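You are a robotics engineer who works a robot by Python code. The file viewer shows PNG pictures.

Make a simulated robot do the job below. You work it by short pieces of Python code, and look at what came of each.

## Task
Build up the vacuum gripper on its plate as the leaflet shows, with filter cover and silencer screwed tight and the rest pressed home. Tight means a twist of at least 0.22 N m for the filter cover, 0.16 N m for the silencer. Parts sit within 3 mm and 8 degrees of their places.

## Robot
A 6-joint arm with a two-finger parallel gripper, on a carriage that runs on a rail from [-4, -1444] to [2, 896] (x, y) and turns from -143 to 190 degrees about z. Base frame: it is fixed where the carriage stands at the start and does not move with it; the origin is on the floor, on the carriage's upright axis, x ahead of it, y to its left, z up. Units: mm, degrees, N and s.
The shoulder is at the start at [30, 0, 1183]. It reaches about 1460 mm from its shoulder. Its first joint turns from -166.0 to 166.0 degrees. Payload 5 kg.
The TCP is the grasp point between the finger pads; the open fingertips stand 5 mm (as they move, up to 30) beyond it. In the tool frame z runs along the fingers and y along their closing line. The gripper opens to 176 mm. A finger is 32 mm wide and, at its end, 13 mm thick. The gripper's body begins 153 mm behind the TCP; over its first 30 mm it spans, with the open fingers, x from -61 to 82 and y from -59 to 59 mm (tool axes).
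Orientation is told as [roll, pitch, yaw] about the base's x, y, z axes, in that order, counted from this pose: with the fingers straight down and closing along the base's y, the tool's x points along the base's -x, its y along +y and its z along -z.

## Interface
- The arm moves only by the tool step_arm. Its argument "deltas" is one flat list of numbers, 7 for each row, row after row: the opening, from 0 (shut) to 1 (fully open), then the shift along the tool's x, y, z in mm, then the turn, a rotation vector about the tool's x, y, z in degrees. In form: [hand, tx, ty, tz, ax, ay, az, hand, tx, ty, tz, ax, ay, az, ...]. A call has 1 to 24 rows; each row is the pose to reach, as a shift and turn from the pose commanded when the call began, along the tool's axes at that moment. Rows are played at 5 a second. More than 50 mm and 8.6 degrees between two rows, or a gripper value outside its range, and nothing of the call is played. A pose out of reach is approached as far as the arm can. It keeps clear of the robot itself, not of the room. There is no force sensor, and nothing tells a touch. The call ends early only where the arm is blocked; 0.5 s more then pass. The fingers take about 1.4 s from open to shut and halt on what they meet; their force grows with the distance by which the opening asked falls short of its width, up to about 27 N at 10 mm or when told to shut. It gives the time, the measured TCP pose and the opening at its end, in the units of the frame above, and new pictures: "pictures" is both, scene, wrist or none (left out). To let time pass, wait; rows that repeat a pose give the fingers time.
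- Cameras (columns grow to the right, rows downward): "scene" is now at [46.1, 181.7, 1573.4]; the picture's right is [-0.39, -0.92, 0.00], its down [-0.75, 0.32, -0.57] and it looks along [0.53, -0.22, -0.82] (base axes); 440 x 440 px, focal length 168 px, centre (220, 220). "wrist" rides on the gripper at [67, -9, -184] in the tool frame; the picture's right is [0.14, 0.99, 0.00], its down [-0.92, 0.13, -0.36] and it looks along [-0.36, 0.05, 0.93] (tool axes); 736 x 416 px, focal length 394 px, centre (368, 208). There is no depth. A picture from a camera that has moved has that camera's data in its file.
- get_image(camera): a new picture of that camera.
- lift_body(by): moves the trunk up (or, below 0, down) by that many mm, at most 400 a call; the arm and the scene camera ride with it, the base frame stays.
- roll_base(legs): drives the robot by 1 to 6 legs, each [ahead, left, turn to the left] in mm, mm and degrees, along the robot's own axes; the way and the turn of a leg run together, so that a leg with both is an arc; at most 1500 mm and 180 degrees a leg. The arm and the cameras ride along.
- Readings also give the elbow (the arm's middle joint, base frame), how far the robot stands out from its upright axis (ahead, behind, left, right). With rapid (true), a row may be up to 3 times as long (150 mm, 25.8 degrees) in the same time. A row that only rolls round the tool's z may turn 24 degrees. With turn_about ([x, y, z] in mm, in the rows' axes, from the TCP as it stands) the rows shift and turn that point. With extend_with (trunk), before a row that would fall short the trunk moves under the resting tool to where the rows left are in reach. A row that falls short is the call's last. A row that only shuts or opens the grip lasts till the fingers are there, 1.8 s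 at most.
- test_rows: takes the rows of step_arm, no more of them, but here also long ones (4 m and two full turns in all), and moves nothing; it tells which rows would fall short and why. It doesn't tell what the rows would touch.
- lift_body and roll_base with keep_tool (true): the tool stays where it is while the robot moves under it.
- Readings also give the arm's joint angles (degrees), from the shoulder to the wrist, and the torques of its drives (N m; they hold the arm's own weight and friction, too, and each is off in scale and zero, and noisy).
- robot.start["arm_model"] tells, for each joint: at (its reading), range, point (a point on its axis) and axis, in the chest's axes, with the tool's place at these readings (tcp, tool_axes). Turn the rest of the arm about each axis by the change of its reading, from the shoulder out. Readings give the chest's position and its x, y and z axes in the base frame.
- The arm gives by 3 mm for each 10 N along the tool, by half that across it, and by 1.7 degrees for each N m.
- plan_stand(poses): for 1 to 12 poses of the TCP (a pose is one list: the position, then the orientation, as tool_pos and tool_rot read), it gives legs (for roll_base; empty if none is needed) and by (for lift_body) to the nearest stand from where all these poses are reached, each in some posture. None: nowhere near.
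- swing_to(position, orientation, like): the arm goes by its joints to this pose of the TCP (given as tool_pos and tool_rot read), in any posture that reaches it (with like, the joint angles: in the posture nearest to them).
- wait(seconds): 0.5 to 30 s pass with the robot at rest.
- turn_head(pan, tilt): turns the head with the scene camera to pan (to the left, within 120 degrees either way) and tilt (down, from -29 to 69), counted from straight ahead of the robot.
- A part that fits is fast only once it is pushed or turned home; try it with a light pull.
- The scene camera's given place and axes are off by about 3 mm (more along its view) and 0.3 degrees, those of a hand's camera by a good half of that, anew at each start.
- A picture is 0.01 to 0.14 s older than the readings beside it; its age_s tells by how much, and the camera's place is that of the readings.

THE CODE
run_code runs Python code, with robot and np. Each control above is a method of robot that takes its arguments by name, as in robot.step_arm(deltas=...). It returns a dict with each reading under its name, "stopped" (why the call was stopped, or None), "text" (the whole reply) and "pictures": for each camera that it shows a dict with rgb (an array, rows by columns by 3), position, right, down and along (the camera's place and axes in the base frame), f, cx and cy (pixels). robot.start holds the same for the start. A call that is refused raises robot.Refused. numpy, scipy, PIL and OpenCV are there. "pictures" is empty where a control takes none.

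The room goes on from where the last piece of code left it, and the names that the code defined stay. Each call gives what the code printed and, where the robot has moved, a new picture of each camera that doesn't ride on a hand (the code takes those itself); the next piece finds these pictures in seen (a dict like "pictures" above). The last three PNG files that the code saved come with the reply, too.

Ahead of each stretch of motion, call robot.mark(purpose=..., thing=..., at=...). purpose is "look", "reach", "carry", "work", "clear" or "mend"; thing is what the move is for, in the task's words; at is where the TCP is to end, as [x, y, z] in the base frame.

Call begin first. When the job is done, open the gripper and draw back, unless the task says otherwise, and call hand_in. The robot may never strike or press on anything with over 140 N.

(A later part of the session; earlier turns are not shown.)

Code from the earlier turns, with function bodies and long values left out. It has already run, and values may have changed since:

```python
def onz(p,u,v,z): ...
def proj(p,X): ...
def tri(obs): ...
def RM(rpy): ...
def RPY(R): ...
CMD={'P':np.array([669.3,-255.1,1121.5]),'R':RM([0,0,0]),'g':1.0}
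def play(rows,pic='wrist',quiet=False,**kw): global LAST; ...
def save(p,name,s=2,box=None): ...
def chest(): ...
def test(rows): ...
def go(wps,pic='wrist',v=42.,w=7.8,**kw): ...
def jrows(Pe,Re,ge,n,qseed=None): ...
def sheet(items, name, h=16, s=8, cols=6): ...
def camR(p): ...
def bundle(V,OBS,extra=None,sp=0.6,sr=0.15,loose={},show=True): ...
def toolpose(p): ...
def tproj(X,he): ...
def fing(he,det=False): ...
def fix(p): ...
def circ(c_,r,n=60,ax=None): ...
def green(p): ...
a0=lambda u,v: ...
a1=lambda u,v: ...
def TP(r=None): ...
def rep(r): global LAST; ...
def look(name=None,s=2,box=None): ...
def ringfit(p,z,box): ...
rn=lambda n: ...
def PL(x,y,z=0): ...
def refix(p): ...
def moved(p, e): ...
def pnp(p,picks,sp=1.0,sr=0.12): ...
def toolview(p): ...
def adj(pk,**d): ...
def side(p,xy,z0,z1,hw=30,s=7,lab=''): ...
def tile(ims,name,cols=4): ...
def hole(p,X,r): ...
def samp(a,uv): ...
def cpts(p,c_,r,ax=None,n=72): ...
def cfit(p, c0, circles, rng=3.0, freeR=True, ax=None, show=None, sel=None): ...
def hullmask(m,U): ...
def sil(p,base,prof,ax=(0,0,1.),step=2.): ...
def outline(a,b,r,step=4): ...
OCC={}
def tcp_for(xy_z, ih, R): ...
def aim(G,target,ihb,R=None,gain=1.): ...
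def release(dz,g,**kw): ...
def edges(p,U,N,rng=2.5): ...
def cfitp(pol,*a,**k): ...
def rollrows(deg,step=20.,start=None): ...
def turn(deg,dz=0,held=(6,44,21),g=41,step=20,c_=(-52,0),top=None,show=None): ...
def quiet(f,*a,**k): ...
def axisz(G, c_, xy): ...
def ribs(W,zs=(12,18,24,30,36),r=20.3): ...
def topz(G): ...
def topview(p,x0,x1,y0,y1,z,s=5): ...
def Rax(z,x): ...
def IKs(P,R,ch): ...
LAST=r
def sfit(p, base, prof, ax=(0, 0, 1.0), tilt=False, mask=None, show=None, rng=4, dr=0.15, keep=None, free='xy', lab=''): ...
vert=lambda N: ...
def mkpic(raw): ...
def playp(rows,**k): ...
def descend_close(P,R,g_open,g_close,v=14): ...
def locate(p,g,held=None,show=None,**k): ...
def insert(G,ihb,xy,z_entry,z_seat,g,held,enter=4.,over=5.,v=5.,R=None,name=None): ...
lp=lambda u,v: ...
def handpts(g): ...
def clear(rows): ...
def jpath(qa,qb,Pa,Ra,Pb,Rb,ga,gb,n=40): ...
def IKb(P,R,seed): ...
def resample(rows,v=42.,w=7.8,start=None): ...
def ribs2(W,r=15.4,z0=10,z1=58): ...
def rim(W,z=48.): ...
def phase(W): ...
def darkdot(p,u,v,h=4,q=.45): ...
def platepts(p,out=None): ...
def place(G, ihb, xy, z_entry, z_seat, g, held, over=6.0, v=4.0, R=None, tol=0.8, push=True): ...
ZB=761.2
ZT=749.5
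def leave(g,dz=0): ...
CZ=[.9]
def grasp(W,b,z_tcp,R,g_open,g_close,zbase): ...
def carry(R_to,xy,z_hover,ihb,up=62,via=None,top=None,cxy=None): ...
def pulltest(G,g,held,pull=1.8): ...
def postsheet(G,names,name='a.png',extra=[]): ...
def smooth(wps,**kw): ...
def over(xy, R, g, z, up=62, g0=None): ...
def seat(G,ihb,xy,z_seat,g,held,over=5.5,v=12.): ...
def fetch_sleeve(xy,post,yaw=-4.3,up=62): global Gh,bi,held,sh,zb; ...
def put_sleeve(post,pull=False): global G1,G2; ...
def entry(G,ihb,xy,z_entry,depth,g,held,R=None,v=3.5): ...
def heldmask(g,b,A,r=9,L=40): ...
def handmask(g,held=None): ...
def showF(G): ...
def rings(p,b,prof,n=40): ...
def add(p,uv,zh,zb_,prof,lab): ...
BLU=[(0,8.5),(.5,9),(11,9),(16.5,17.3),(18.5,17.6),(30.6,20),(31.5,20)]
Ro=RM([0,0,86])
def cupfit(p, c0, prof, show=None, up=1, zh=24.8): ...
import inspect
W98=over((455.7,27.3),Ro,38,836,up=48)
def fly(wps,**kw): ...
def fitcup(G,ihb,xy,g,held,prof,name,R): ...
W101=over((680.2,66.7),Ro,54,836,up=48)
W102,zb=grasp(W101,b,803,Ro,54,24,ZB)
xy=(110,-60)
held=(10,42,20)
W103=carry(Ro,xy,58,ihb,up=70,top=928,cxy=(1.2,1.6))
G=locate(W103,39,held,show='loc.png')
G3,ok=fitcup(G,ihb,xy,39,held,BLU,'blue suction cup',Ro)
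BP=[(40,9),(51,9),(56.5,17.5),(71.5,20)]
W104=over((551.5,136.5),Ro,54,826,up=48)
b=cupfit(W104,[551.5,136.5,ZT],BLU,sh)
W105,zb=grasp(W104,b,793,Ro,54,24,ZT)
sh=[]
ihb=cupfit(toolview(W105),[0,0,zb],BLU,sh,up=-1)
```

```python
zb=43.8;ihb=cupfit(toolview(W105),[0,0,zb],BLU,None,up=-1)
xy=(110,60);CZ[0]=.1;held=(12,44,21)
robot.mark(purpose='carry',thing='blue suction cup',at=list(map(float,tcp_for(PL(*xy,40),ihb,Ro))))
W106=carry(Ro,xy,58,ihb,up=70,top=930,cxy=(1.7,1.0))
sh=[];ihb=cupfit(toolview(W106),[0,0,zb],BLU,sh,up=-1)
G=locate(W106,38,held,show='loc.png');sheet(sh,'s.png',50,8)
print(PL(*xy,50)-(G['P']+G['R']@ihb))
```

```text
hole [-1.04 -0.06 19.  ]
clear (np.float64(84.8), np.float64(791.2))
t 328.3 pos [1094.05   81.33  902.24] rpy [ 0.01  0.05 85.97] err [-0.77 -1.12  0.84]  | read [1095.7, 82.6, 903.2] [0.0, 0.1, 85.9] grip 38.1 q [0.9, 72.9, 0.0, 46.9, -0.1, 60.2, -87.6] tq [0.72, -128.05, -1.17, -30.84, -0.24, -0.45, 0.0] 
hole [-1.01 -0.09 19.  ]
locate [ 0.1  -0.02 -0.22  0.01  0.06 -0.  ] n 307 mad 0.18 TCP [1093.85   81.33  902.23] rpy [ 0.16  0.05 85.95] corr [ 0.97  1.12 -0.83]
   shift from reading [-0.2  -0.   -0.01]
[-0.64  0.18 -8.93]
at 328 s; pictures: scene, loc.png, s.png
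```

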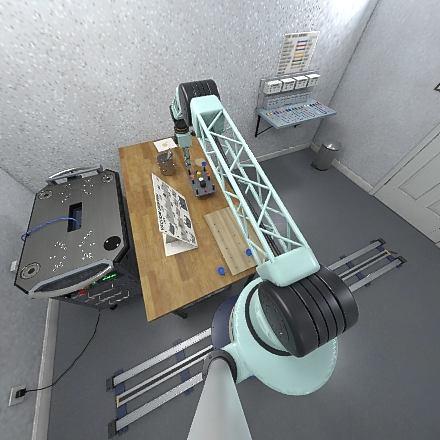

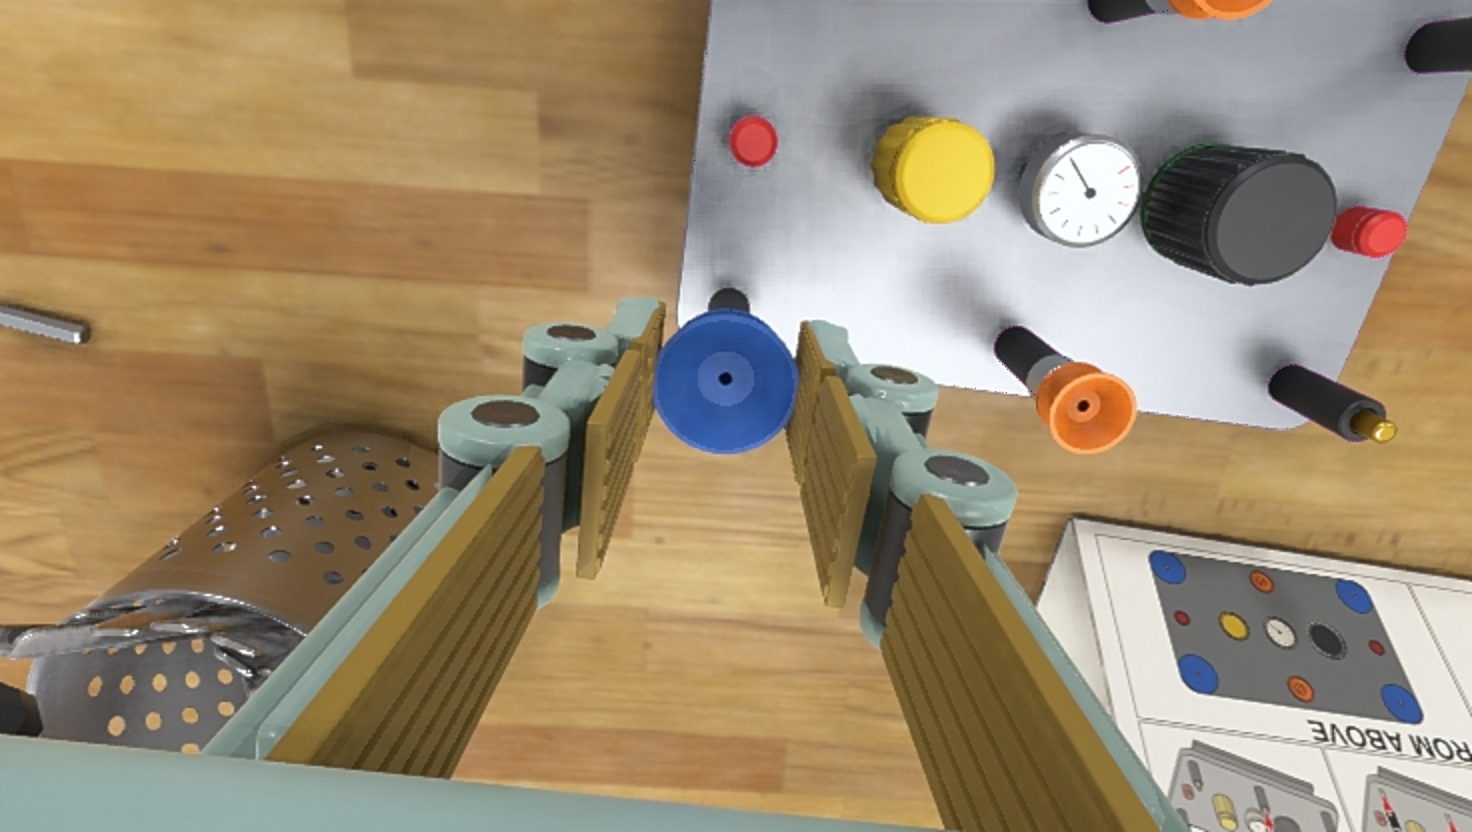

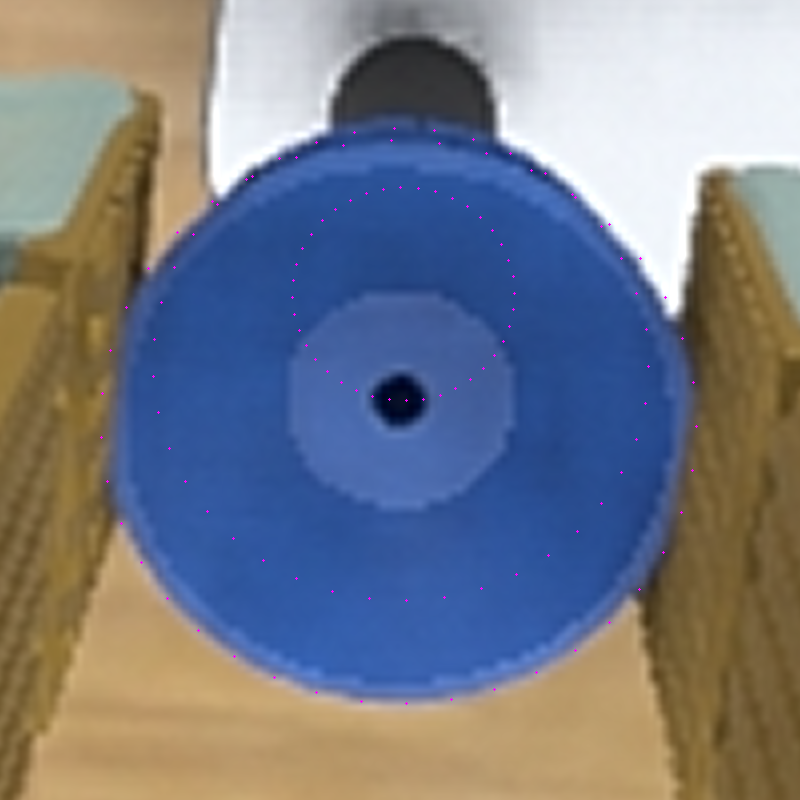

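```python
G3,ok=fitcup(G,ihb,xy,38,held,BLU,'blue suction cup',Ro);print(ok)
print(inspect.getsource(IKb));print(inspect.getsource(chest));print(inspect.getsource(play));print(LAST['text'])
```

```text
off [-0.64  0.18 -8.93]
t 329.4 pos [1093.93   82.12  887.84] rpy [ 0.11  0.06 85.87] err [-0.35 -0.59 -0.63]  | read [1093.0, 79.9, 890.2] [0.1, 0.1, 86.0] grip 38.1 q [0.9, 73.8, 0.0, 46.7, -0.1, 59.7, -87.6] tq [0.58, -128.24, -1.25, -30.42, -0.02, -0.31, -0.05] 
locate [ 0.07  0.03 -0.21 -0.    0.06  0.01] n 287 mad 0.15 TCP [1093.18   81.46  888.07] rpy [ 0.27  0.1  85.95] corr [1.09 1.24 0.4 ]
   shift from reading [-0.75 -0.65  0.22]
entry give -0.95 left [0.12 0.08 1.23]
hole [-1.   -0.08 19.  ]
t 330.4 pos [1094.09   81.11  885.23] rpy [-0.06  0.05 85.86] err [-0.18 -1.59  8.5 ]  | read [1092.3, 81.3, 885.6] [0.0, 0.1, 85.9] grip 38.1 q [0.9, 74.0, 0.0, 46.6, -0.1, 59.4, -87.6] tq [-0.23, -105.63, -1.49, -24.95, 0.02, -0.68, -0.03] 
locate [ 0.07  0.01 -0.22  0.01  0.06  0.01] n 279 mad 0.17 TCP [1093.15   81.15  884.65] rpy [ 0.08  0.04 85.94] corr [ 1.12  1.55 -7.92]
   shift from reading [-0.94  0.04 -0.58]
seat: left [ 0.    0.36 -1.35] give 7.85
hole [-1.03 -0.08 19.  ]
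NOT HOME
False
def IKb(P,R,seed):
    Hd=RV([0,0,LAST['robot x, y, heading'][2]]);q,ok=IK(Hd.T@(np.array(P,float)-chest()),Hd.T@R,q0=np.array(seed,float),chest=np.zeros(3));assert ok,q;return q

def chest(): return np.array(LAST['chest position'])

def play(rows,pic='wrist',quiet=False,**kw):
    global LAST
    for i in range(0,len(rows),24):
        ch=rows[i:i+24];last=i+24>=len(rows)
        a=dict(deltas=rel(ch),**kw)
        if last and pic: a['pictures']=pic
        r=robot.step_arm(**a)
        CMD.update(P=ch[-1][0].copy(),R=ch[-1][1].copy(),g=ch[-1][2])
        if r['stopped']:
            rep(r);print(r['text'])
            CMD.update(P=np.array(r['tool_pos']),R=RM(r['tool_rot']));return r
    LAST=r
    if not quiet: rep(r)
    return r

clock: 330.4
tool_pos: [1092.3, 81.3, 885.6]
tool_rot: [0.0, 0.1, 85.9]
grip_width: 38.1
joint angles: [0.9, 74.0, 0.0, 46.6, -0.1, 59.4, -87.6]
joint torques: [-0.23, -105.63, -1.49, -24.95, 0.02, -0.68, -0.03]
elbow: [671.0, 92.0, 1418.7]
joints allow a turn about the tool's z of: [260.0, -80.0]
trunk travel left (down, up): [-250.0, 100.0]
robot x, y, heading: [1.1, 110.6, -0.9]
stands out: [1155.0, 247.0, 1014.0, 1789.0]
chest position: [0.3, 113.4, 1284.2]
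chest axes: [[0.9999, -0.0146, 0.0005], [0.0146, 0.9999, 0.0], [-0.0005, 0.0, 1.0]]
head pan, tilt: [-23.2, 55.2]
at 330 s; pictures: scene, s.png
```

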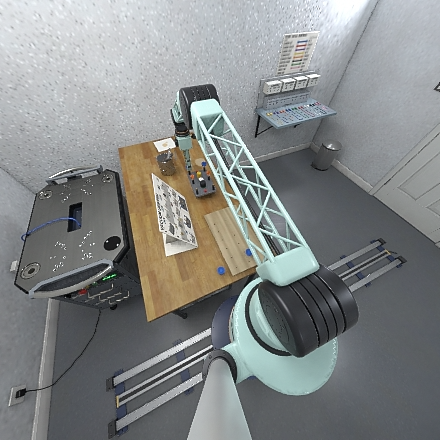

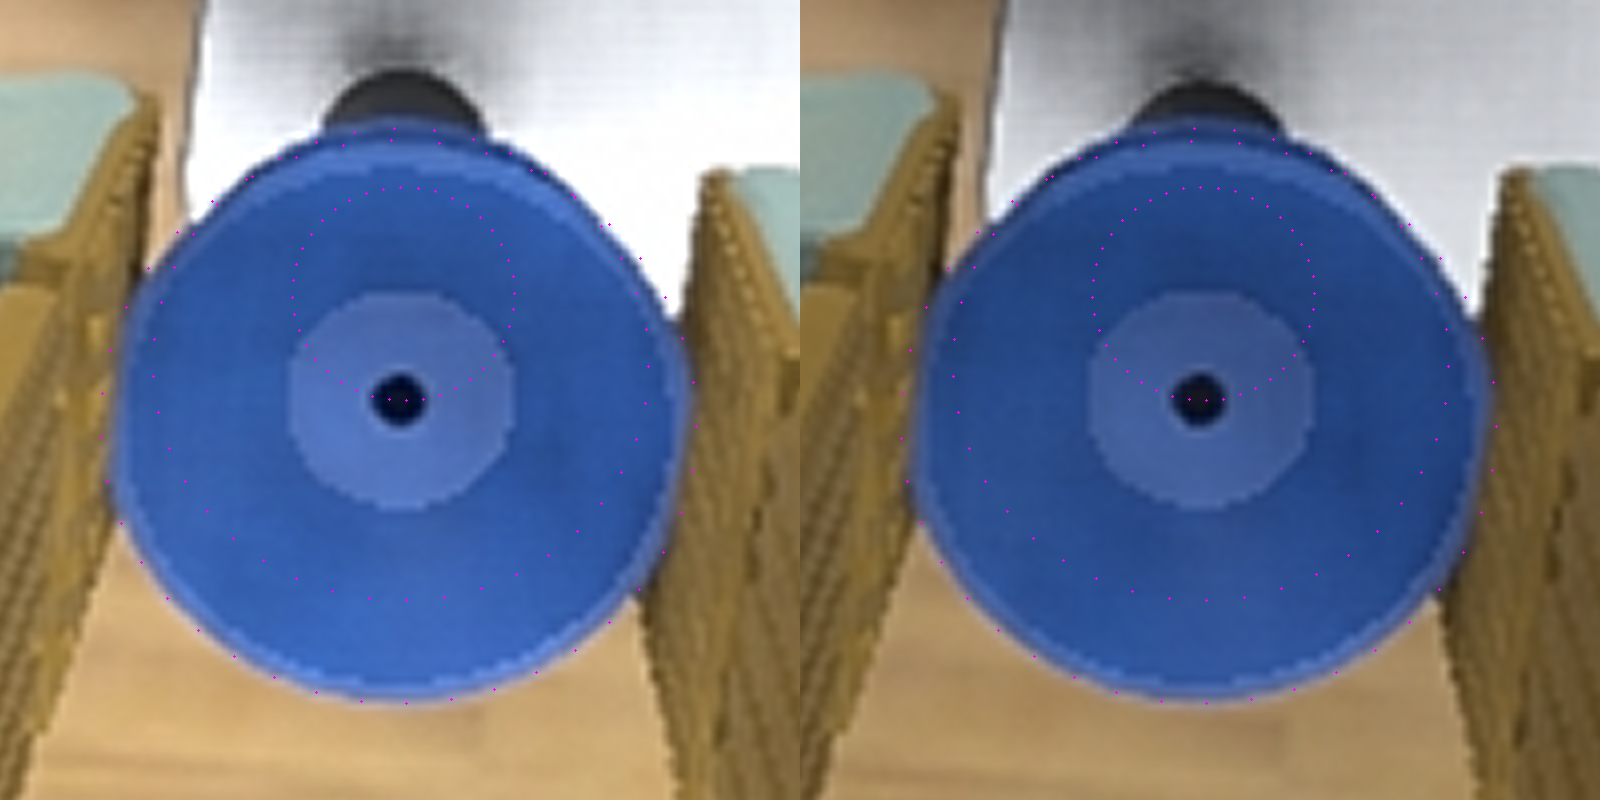

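```python
def rimdepth(W,z0):
    T=toolview(W);best=[]
    c=np.r_[cupfit(T,[0,0,z0+31.5],BLU,None,up=-1)[:2],z0]
    th=np.radians(np.r_[np.arange(125,236,2.)]);th2=np.radians(np.r_[np.arange(-50,51,2.)])
    # inner disc of the cup and outer rim (the side against the plain ground)
    X=c+np.c_[20*np.cos(th),20*np.sin(th),0*th];U=proj(T,X);N=U-proj(T,c);N/=np.linalg.norm(N,axis=1,keepdims=True)
    off,g=edges(T,U,N,2.5);h=proj(T,c+[0,0,6.7])
    r=np.linalg.norm(U+N*off[:,None]-h,axis=1);return r.mean(),np.linalg.norm(U-h,axis=1).mean()
for W,z in ((W102,10.3),(W103,10.3),(W105,12.3),(W106,12.3),(W105,13.6)): print(rimdepth(W,z))
G4=pulltest(G3,38,held)
```

```text
hole [-0.19 -0.11 17.  ]
(np.float64(38.45854562468254), np.float64(38.495036360261565))
hole [-0.17 -0.1  17.  ]
(np.float64(38.45012957190787), np.float64(38.4963297044644))
hole [-1.04 -0.06 19.  ]
(np.float64(37.896837657921935), np.float64(38.111763082143035))
hole [-1.01 -0.09 19.  ]
(np.float64(37.81436030092545), np.float64(38.11418096159678))
hole [-1.48 -0.02 20.3 ]
(np.float64(37.89715632796053), np.float64(37.873570127324804))
t 331.0 pos [1094.06   81.11  885.19] rpy [-0.05  0.09 85.84] err [-0.21 -1.59 -1.18]  | read [1092.3, 81.3, 885.6] [0.0, 0.1, 85.9] grip 38.1 q [0.9, 73.9, 0.0, 46.8, -0.1, 59.4, -87.6] tq [0.57, -131.22, -1.35, -31.45, -0.21, -0.19, -0.04] 
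locate [ 0.08  0.01 -0.24  0.01  0.07  0.01] n 280 mad 0.18 TCP [1093.18   81.14  884.59] rpy [ 0.11  0.06 85.92] corr [1.09 1.57 1.79]
   shift from reading [-0.88  0.02 -0.6 ]
PULL: rose -0.06 of 1.8
at 331 s; pictures: scene
```

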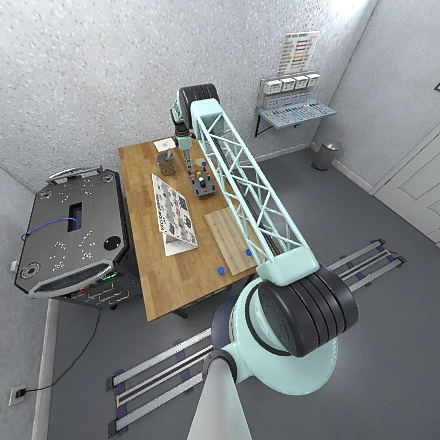

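```python
OCC['cFL']=((110,60),BP)
robot.mark(purpose='clear',thing='blue suction cup',at=list(map(float,G4['P'])))
leave(54,-1.8)
robot.mark(purpose='reach',thing='blue suction cup',at=[341,-18,803])
p0=CMD['P']+[0,0,48]
W=fly([(p0,Ro,54),(np.array([815,45,p0[2]]),Ro,54),(np.array([515,5,875.]),Ro,54)],rad=28)
r=robot.roll_base(legs=[[0,-480,0]],keep_tool=True);print(r['text'])
LAST=r;CMD.update(P=np.array(r['tool_pos'],float),R=RM(r['tool_rot']))
```

```text
clear (np.float64(162.8), np.float64(847.0))
t 335.4 pos [515.42   1.81 875.13] rpy [-0.11 -0.04 85.91] err [ 0.42 -3.19  0.13]  | read [514.0, 2.1, 876.1] [-0.1, 0.0, 85.9] grip 53.7 q [12.1, 48.4, 0.0, 139.4, 0.5, -7.8, -99.3] tq [0.9, -77.92, -1.27, -11.17, -0.56, -0.52, 0.11] 
clock: 345.5
tool_pos: [512.7, 3.1, 875.2]
tool_rot: [0.2, 0.1, 86.3]
grip_width: 53.7
joint angles: [-38.0, 49.3, 0.0, 125.4, -0.2, 5.5, -48.5]
joint torques: [1.2, -87.16, -1.38, -16.05, -0.19, -0.42, -0.02]
elbow: [442.8, -53.7, 1674.5]
trunk travel left (down, up): [-250.0, 100.0]
robot x, y, heading: [0.9, -369.4, -0.6]
stands out: [576.0, 247.0, 1495.0, 1306.0]
chest position: [-1.2, -368.7, 1284.8]
chest axes: [[1.0, -0.0091, 0.0], [0.0091, 1.0, -0.0001], [0.0, 0.0001, 1.0]]
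head pan, tilt: [-23.2, 55.2]
at 346 s; pictures: scene
```

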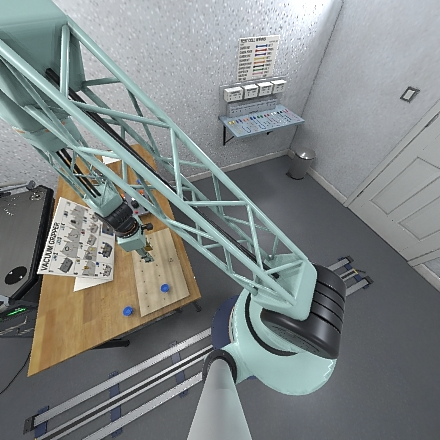

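```python
tg=np.array([341.3,-18.2,836.])
W107=fly([(tg+[0,0,26],Ro,54),(tg,Ro,54)],rad=22)
sh=[];b=cupfit(W107,[341.3,-18.2,ZB],BLU,sh);sheet(sh,'s.png',50,8);save(W107,'w.png');print(CMD['P']-W107['P'],RPY(W107['R']))
```

```text
clear (np.float64(235.0), np.float64(808.0))
t 347.3 pos [339.77 -20.13 834.86] rpy [ 0.04  0.13 86.2 ] err [-1.53 -1.93 -1.14]  | read [337.6, -20.7, 835.4] [0.1, 0.2, 86.3] grip 53.7 q [-48.9, 53.5, 0.0, 141.9, 0.4, -15.2, -38.2] tq [0.98, -81.05, -1.47, -8.13, 0.0, -0.49, -0.09] 
hole [340.57 -17.45 786.  ]
[1.53 1.93 1.14] [ 0.04  0.13 86.2 ]
at 347 s; pictures: scene, s.png, w.png
```

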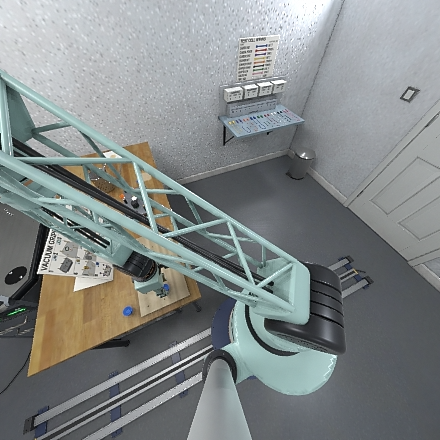

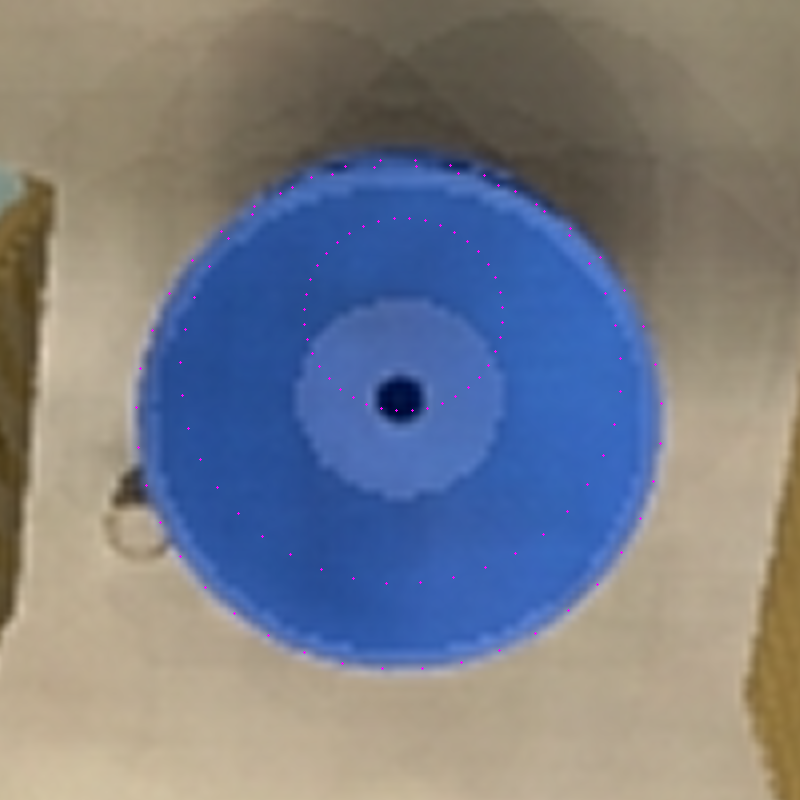

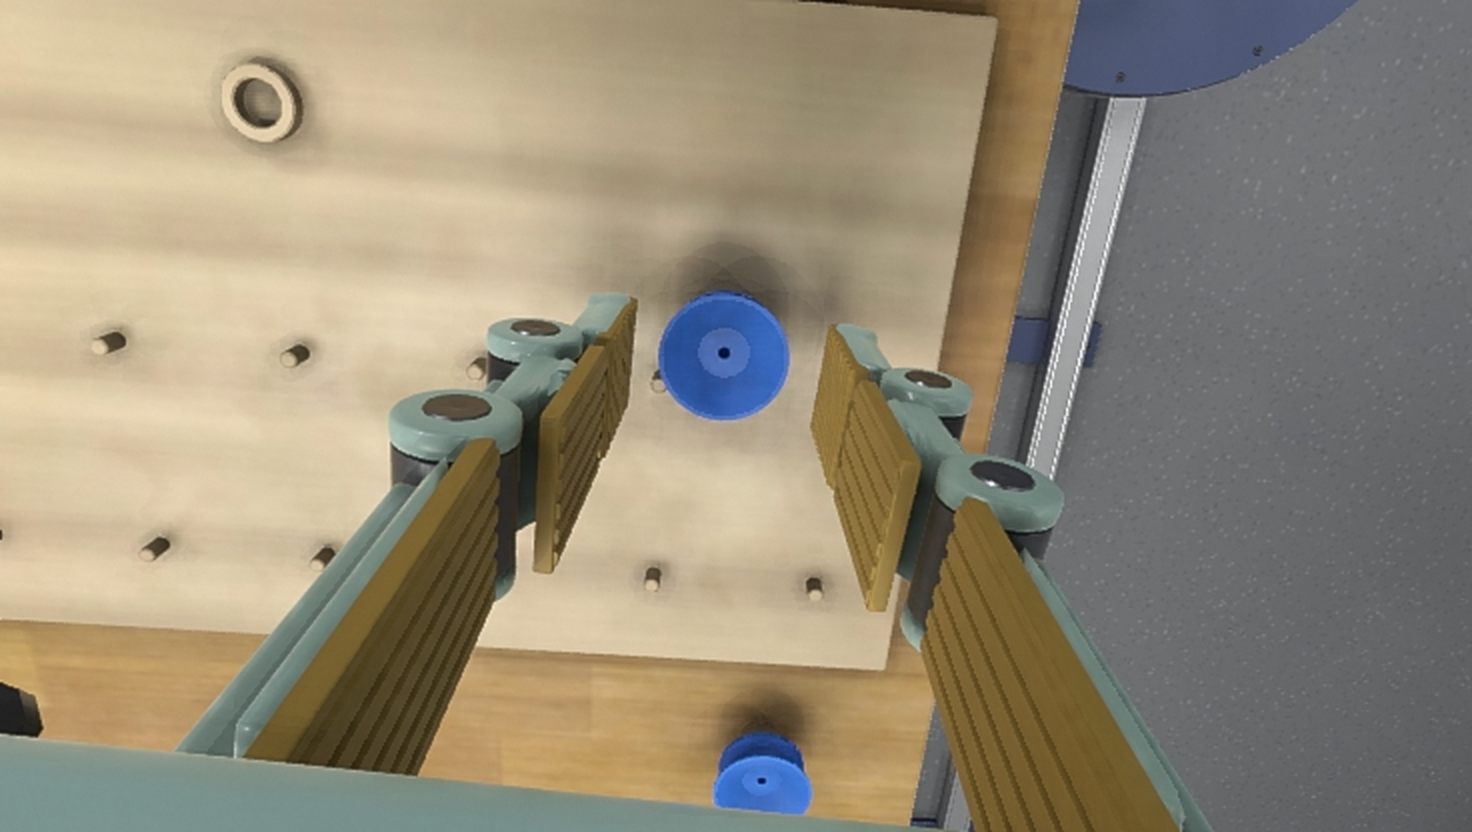

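```python
pg=tri([(W98,445/2,228/2),(W107,102/2,346/2)]);print(pg)
pz=(pg[0] if isinstance(pg,tuple) else pg)[2];assert pz<772.5
CZ[0]=1.1
W108,zb=grasp(W107,b,803,Ro,54,24,ZB)
def zb_of(W):
    zs=np.array([8.,10,12,14]);d=[np.subtract(*quiet(rimdepth,W,z)) for z in zs]
    return float(np.interp(-.04,d,zs))+31.5
print(zb,zb_of(W108),zb_of(W102),zb_of(W105));zb=.3*zb+.7*zb_of(W108)
sh=[];ihb=cupfit(toolview(W108),[0,0,zb],BLU,sh,up=-1);print(ihb)
sheet(sh,'s.png',50,8)
```

```text
(array([545.22,  -1.8 , 771.86]), [0.4687612318798778, 0.4687612318798993])
t 349.1 pos [340.91 -17.92 802.65] rpy [ 0.07  0.14 85.63] err [-1.19 -2.39 -1.45]  | read [341.2, -15.8, 804.8] [0.1, 0.1, 85.7] grip 39.0 q [-48.9, 57.0, 0.0, 140.3, -0.1, -17.1, -37.2] tq [1.03, -81.7, -1.37, -8.04, -0.29, -0.44, -0.01] 
41.660005256759405 42.42127661780499 41.79746413908113 44.75396533404829
hole [ 1.48 -0.06 17.39]
[ 1.48 -0.06 42.19]
at 349 s; pictures: scene, s.png
```

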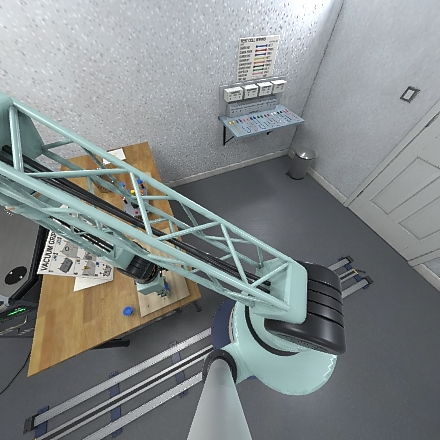

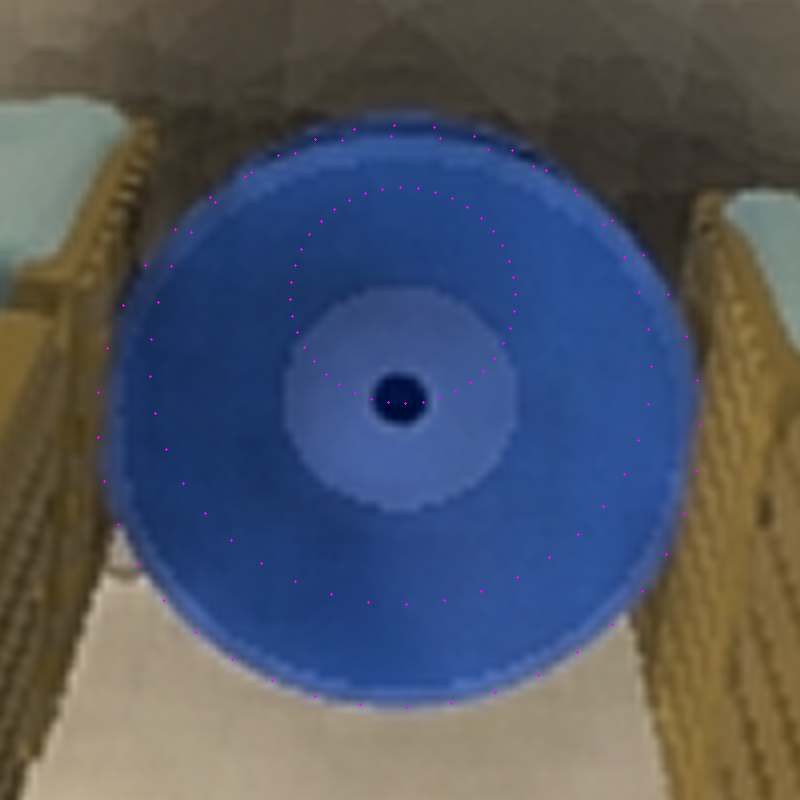

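```python
xy=(-110,-60);CZ[0]=.3;held=(10,42,21.5)
robot.mark(purpose='carry',thing='blue suction cup',at=list(map(float,tcp_for(PL(*xy,40),ihb,Ro))))
W109=carry(Ro,xy,59,ihb,up=55,top=918,cxy=(1.5,1.0))
sh=[];ihb=cupfit(toolview(W109),[0,0,zb],BLU,sh,up=-1)
G=locate(W109,39,held,show='loc.png');sheet(sh,'s.png',50,8)
print(PL(*xy,50)-(G['P']+G['R']@ihb))
```

```text
clear (np.float64(229.1), np.float64(803.1))
t 352.4 pos [864.87 -20.3  901.4 ] rpy [-0.03 -0.09 85.75] err [-1.82 -1.5   0.41]  | read [866.9, -19.7, 901.6] [-0.1, -0.1, 85.7] grip 39.0 q [-23.1, 59.2, 0.0, 82.7, 0.0, 38.1, -63.1] tq [0.97, -112.79, -1.27, -26.83, -0.21, -0.27, -0.07] 
hole [ 1.56 -0.03 17.39]
locate [-0.04  0.13 -0.01 -0.03 -0.01 -0.02] n 340 mad 0.20 TCP [866.01 -19.69 900.9 ] rpy [-0.03 -0.05 85.58] corr [0.68 0.89 0.1 ]
   shift from reading [ 1.14  0.61 -0.51]
[-0.79 -0.07 -9.2 ]
at 352 s; pictures: scene, loc.png, s.png
```

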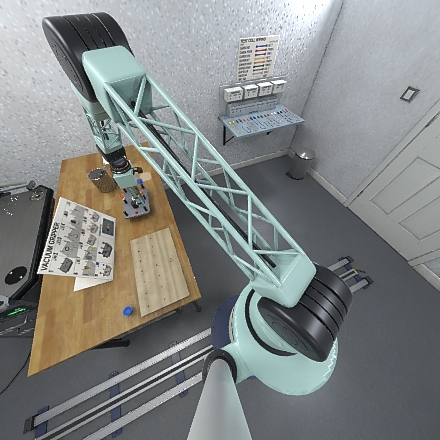

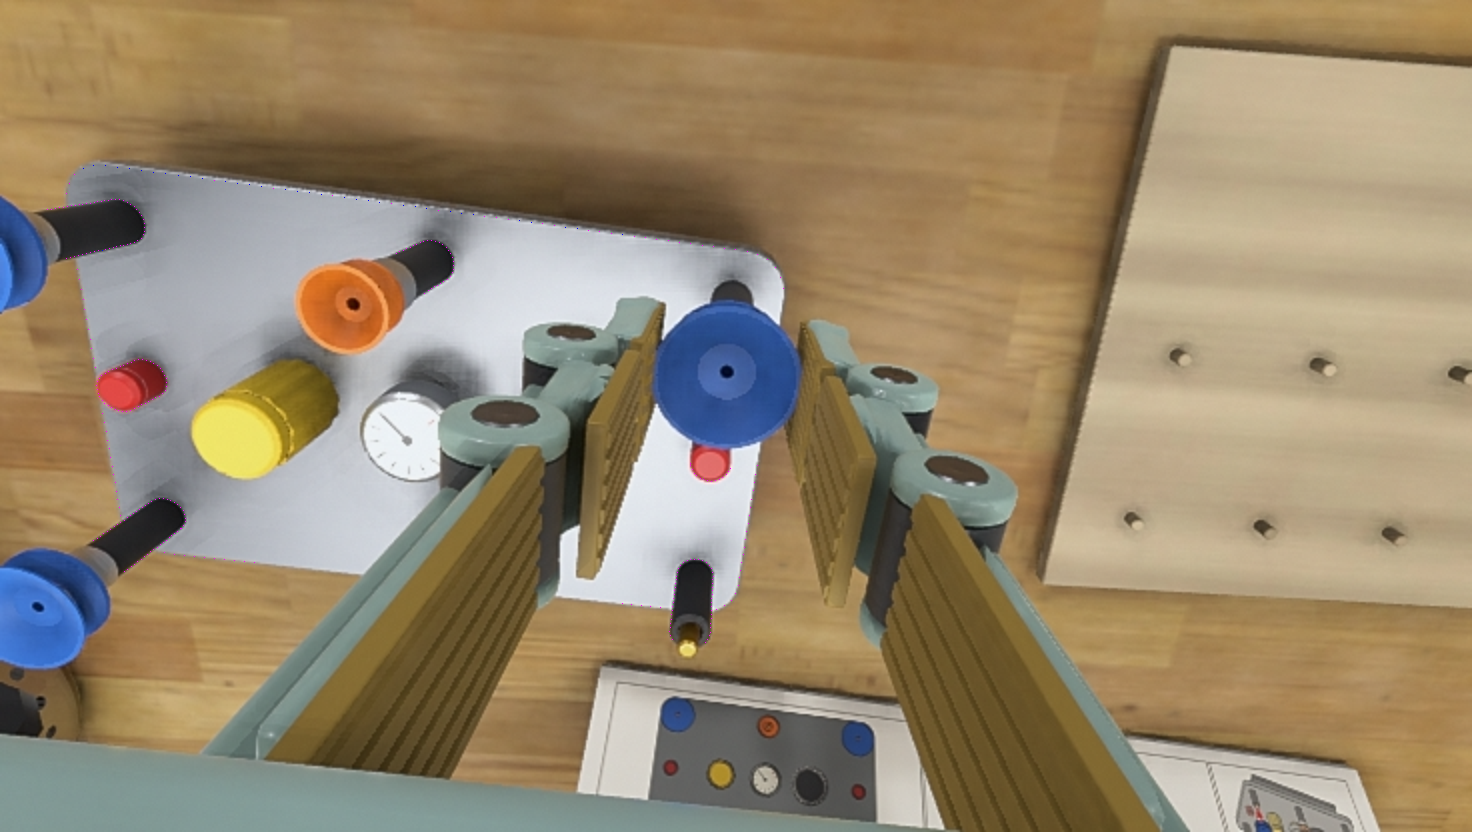

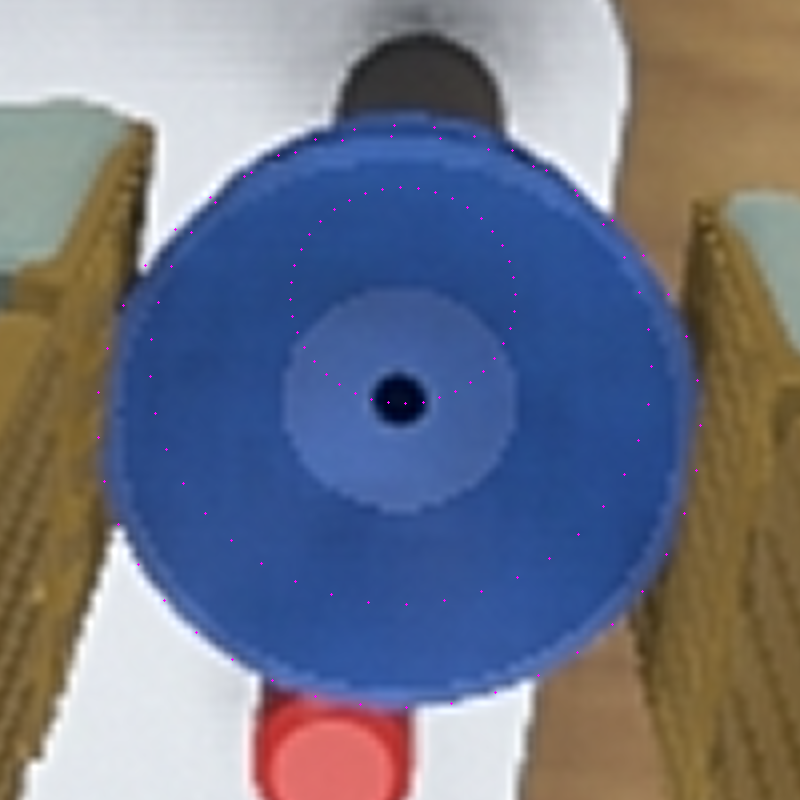

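```python
CXY=np.array([.9,.9])
G3,ok=fitcup(G,ihb,xy,39,held,BLU,'blue suction cup',Ro);print(ok)
```

```text
off [-0.79 -0.07 -9.2 ]
t 353.7 pos [865.84 -19.57 887.87] rpy [-0.1  -0.07 85.61] err [-0.14 -0.7   0.08]  | read [866.2, -20.2, 889.0] [0.0, -0.1, 85.7] grip 39.0 q [-23.2, 60.0, 0.0, 82.6, 0.0, 37.3, -63.1] tq [0.75, -113.35, -1.44, -26.29, -0.24, -0.55, -0.05] 
locate [ 0.    0.05  0.05 -0.02  0.01 -0.01] n 361 mad 0.19 TCP [865.06 -18.97 888.15] rpy [-0.06 -0.04 85.55] corr [ 0.92  0.1  -0.36]
   shift from reading [-0.77  0.6   0.28]
entry give 0.52 left [ 0.13 -0.79 -0.45]
hole [ 1.56 -0.03 17.39]
t 354.6 pos [865.95 -19.58 880.31] rpy [-0.08 -0.1  85.8 ] err [-0.03 -0.71  5.21]  | read [866.4, -19.7, 881.8] [0.0, -0.2, 85.8] grip 39.0 q [-23.1, 60.6, 0.0, 82.5, 0.1, 36.9, -63.2] tq [1.46, -96.04, -1.2, -23.12, -0.33, -0.99, -0.02] 
locate [-0.06  0.12  0.06 -0.04 -0.01 -0.03] n 365 mad 0.17 TCP [865.17 -19.05 881.32] rpy [-0.08 -0.04 85.6 ] corr [ 0.81  0.18 -6.22]
   shift from reading [-0.78  0.53  1.01]
seat: left [ 0.   -0.7   0.38] give 6.12
hole [ 1.48  0.02 17.39]
t 355.4 pos [865.88 -19.59 880.37] rpy [-0.06 -0.07 85.8 ] err [-0.1  -0.72 -2.65]  | read [866.5, -19.6, 881.9] [0.0, -0.1, 85.8] grip 39.0 q [-23.2, 60.4, 0.0, 82.6, 0.0, 36.9, -63.2] tq [0.92, -123.04, -1.44, -27.88, -0.09, -0.23, 0.01] 
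locate [-0.04  0.1   0.08 -0.03  0.   -0.02] n 371 mad 0.19 TCP [865.21 -19.04 881.25] rpy [-0.03 -0.02 85.6 ] corr [0.77 0.17 1.76]
   shift from reading [-0.67  0.55  0.89]
PULL: rose -0.06 of 1.8
hole [ 1.48  0.   17.39]
True
at 355 s; pictures: scene, s.png
```

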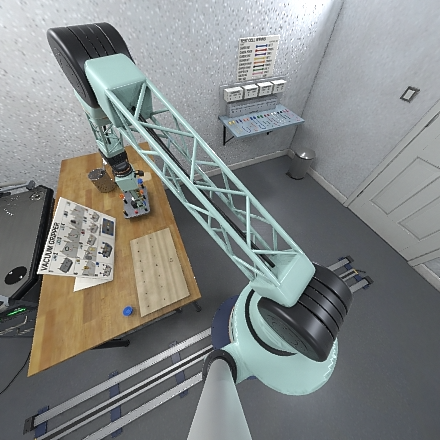

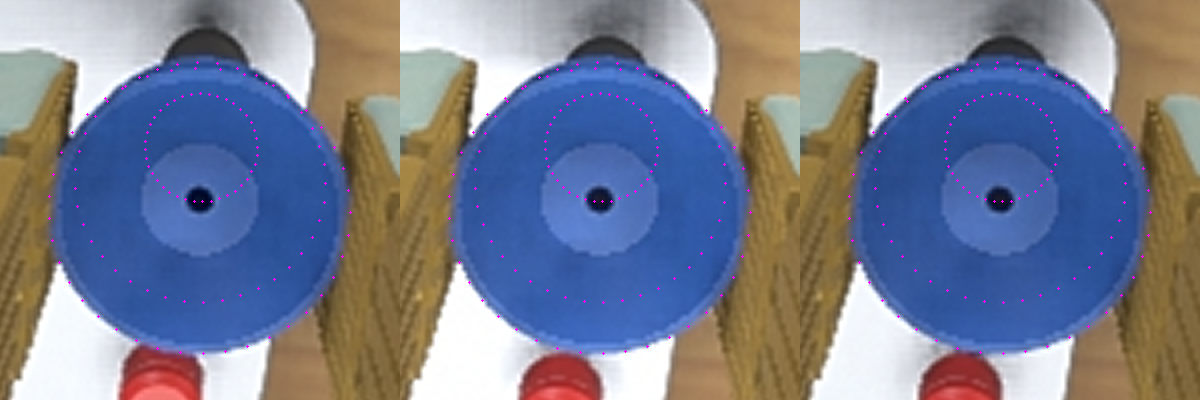

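```python
OCC['cNR']=((-110,-60),BP)
robot.mark(purpose='clear',thing='blue suction cup',at=list(map(float,G3['P'])))
leave(54,-1.8)
robot.mark(purpose='reach',thing='blue suction cup',at=[313,169,792])
CZ[0]=.6
W110=over((313.3,169.),Ro,54,825,up=48)
sh=[];b=cupfit(W110,[313.3,169,ZT],BLU,sh);sheet(sh,'s.png',50,8);save(W110,'w.png')
```

```text
clear (np.float64(140.8), np.float64(797.6))
t 359.9 pos [314.18 167.06 824.57] rpy [-0.09  0.01 85.7 ] err [-0.02 -2.84 -1.03]  | read [313.3, 167.8, 826.8] [0.0, 0.0, 85.7] grip 53.7 q [-62.6, 54.1, 0.0, 124.7, -0.5, 1.3, -23.2] tq [1.49, -89.97, -1.37, -14.41, -0.35, -0.56, 0.07] 
hole [313.38 167.58 774.3 ]
at 360 s; pictures: scene, s.png, w.png
```

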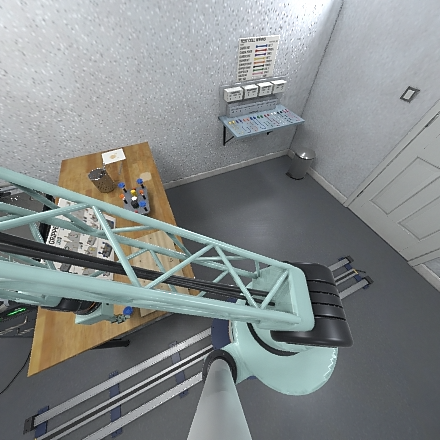

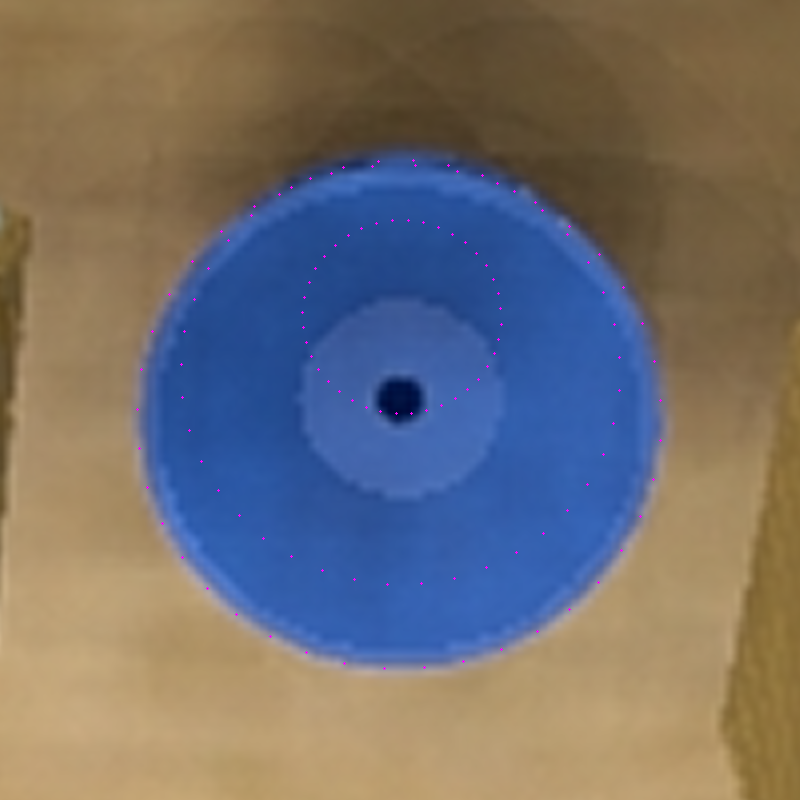

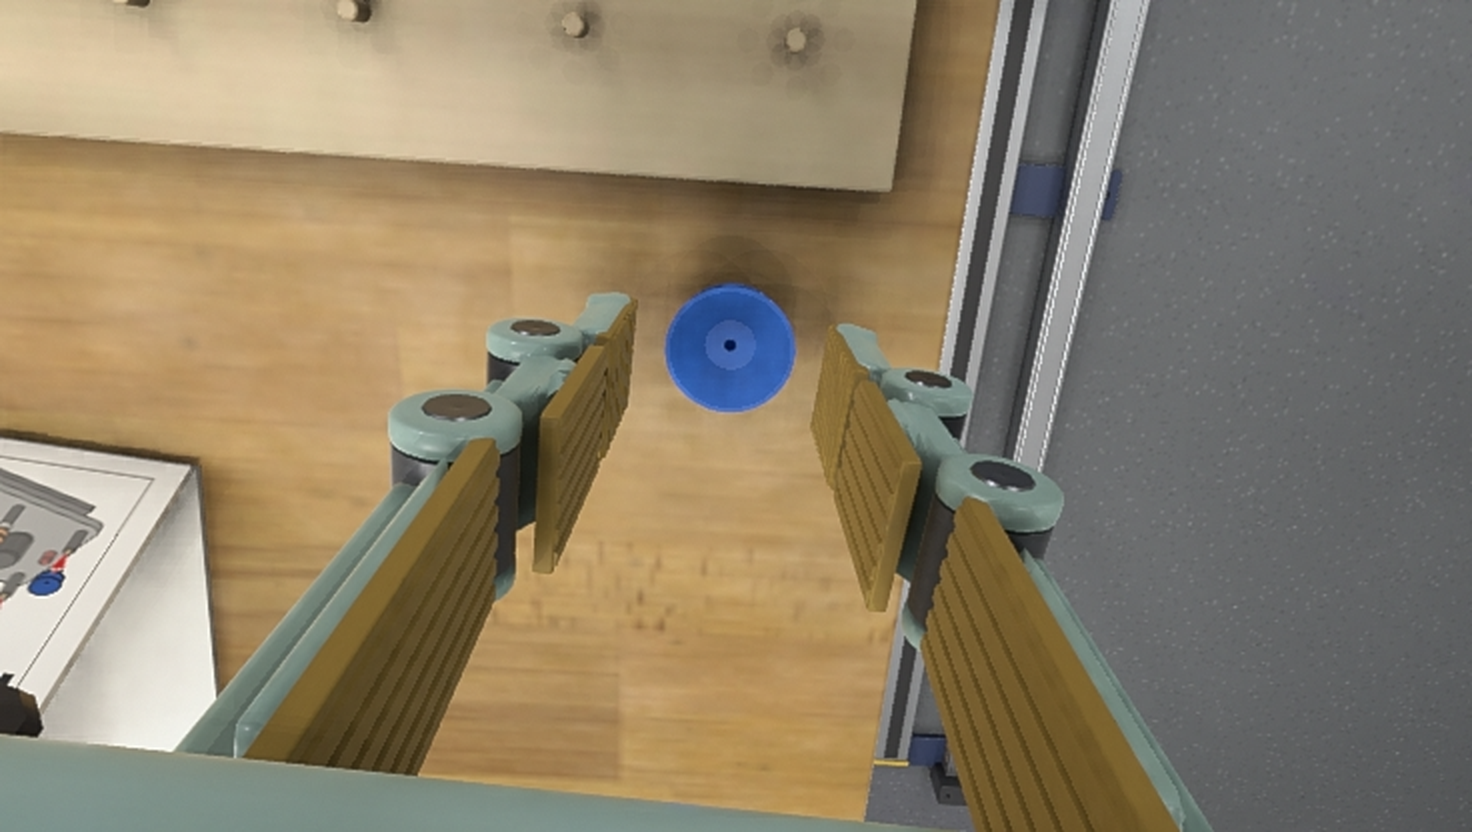

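```python
W111,zb=grasp(W110,b,791,Ro,54,24,ZT)
print(zb,zb_of(W111));zb=.3*zb+.7*zb_of(W111)
sh=[];ihb=cupfit(toolview(W111),[0,0,zb],BLU,sh,up=-1);print(ihb)
sheet(sh,'s.png',50,8)
```

```text
t 361.7 pos [314.03 168.76 790.61] rpy [-0.03  0.08 85.75] err [ 0.63 -1.67 -0.99]  | read [313.5, 169.6, 793.2] [0.0, 0.0, 85.8] grip 38.7 q [-62.7, 57.3, 0.0, 123.5, 0.1, -0.8, -23.7] tq [0.7, -90.76, -1.32, -14.1, -0.26, -0.47, 0.02] 
41.343235907032295 42.301508564595444
hole [ 1.11 -0.15 17.21]
[ 1.11 -0.15 42.01]
at 362 s; pictures: scene, s.png
```

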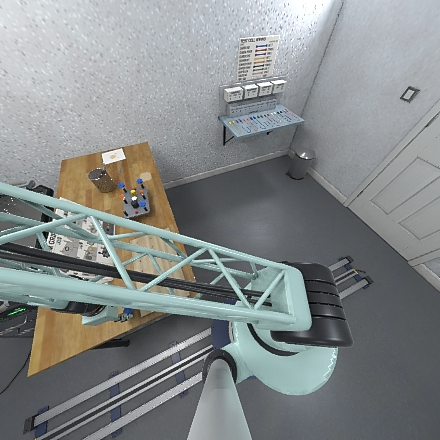

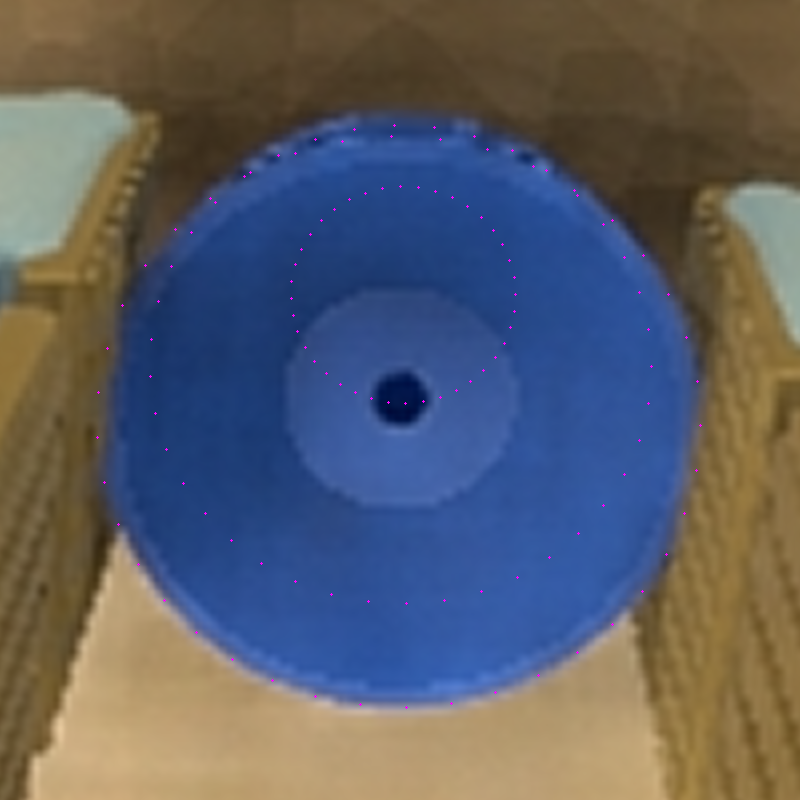

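```python
xy=(-110,60);CZ[0]=0.;held=(10,42,21.5)
robot.mark(purpose='carry',thing='blue suction cup',at=list(map(float,tcp_for(PL(*xy,40),ihb,Ro))))
W112=carry(Ro,xy,58,ihb,up=58,top=918,cxy=(.8,.7))
sh=[];ihb=cupfit(toolview(W112),[0,0,zb],BLU,sh,up=-1)
G=locate(W112,39,held,show='loc.png');sheet(sh,'s.png',50,8)
print(PL(*xy,50)-(G['P']+G['R']@ihb))
```

```text
clear (np.float64(109.8), np.float64(788.9))
t 365.5 pos [873.8   98.84 899.28] rpy [-0.05  0.01 85.84] err [-0.76 -1.38 -0.24]  | read [874.1, 99.9, 901.1] [0.0, 0.0, 85.8] grip 38.7 q [-29.5, 63.3, 0.0, 71.5, -0.1, 45.1, -56.7] tq [0.24, -118.73, -1.29, -28.41, -0.26, -0.4, -0.02] 
hole [ 1.19 -0.14 17.21]
locate [ 0.04  0.05  0.07 -0.01  0.02 -0.01] n 243 mad 0.19 TCP [873.59  99.39 900.57] rpy [-0.04  0.03 85.72] corr [ 0.97  0.83 -1.06]
   shift from reading [-0.21  0.55  1.29]
[ 0.16  0.23 -9.06]
at 365 s; pictures: scene, loc.png, s.png
```

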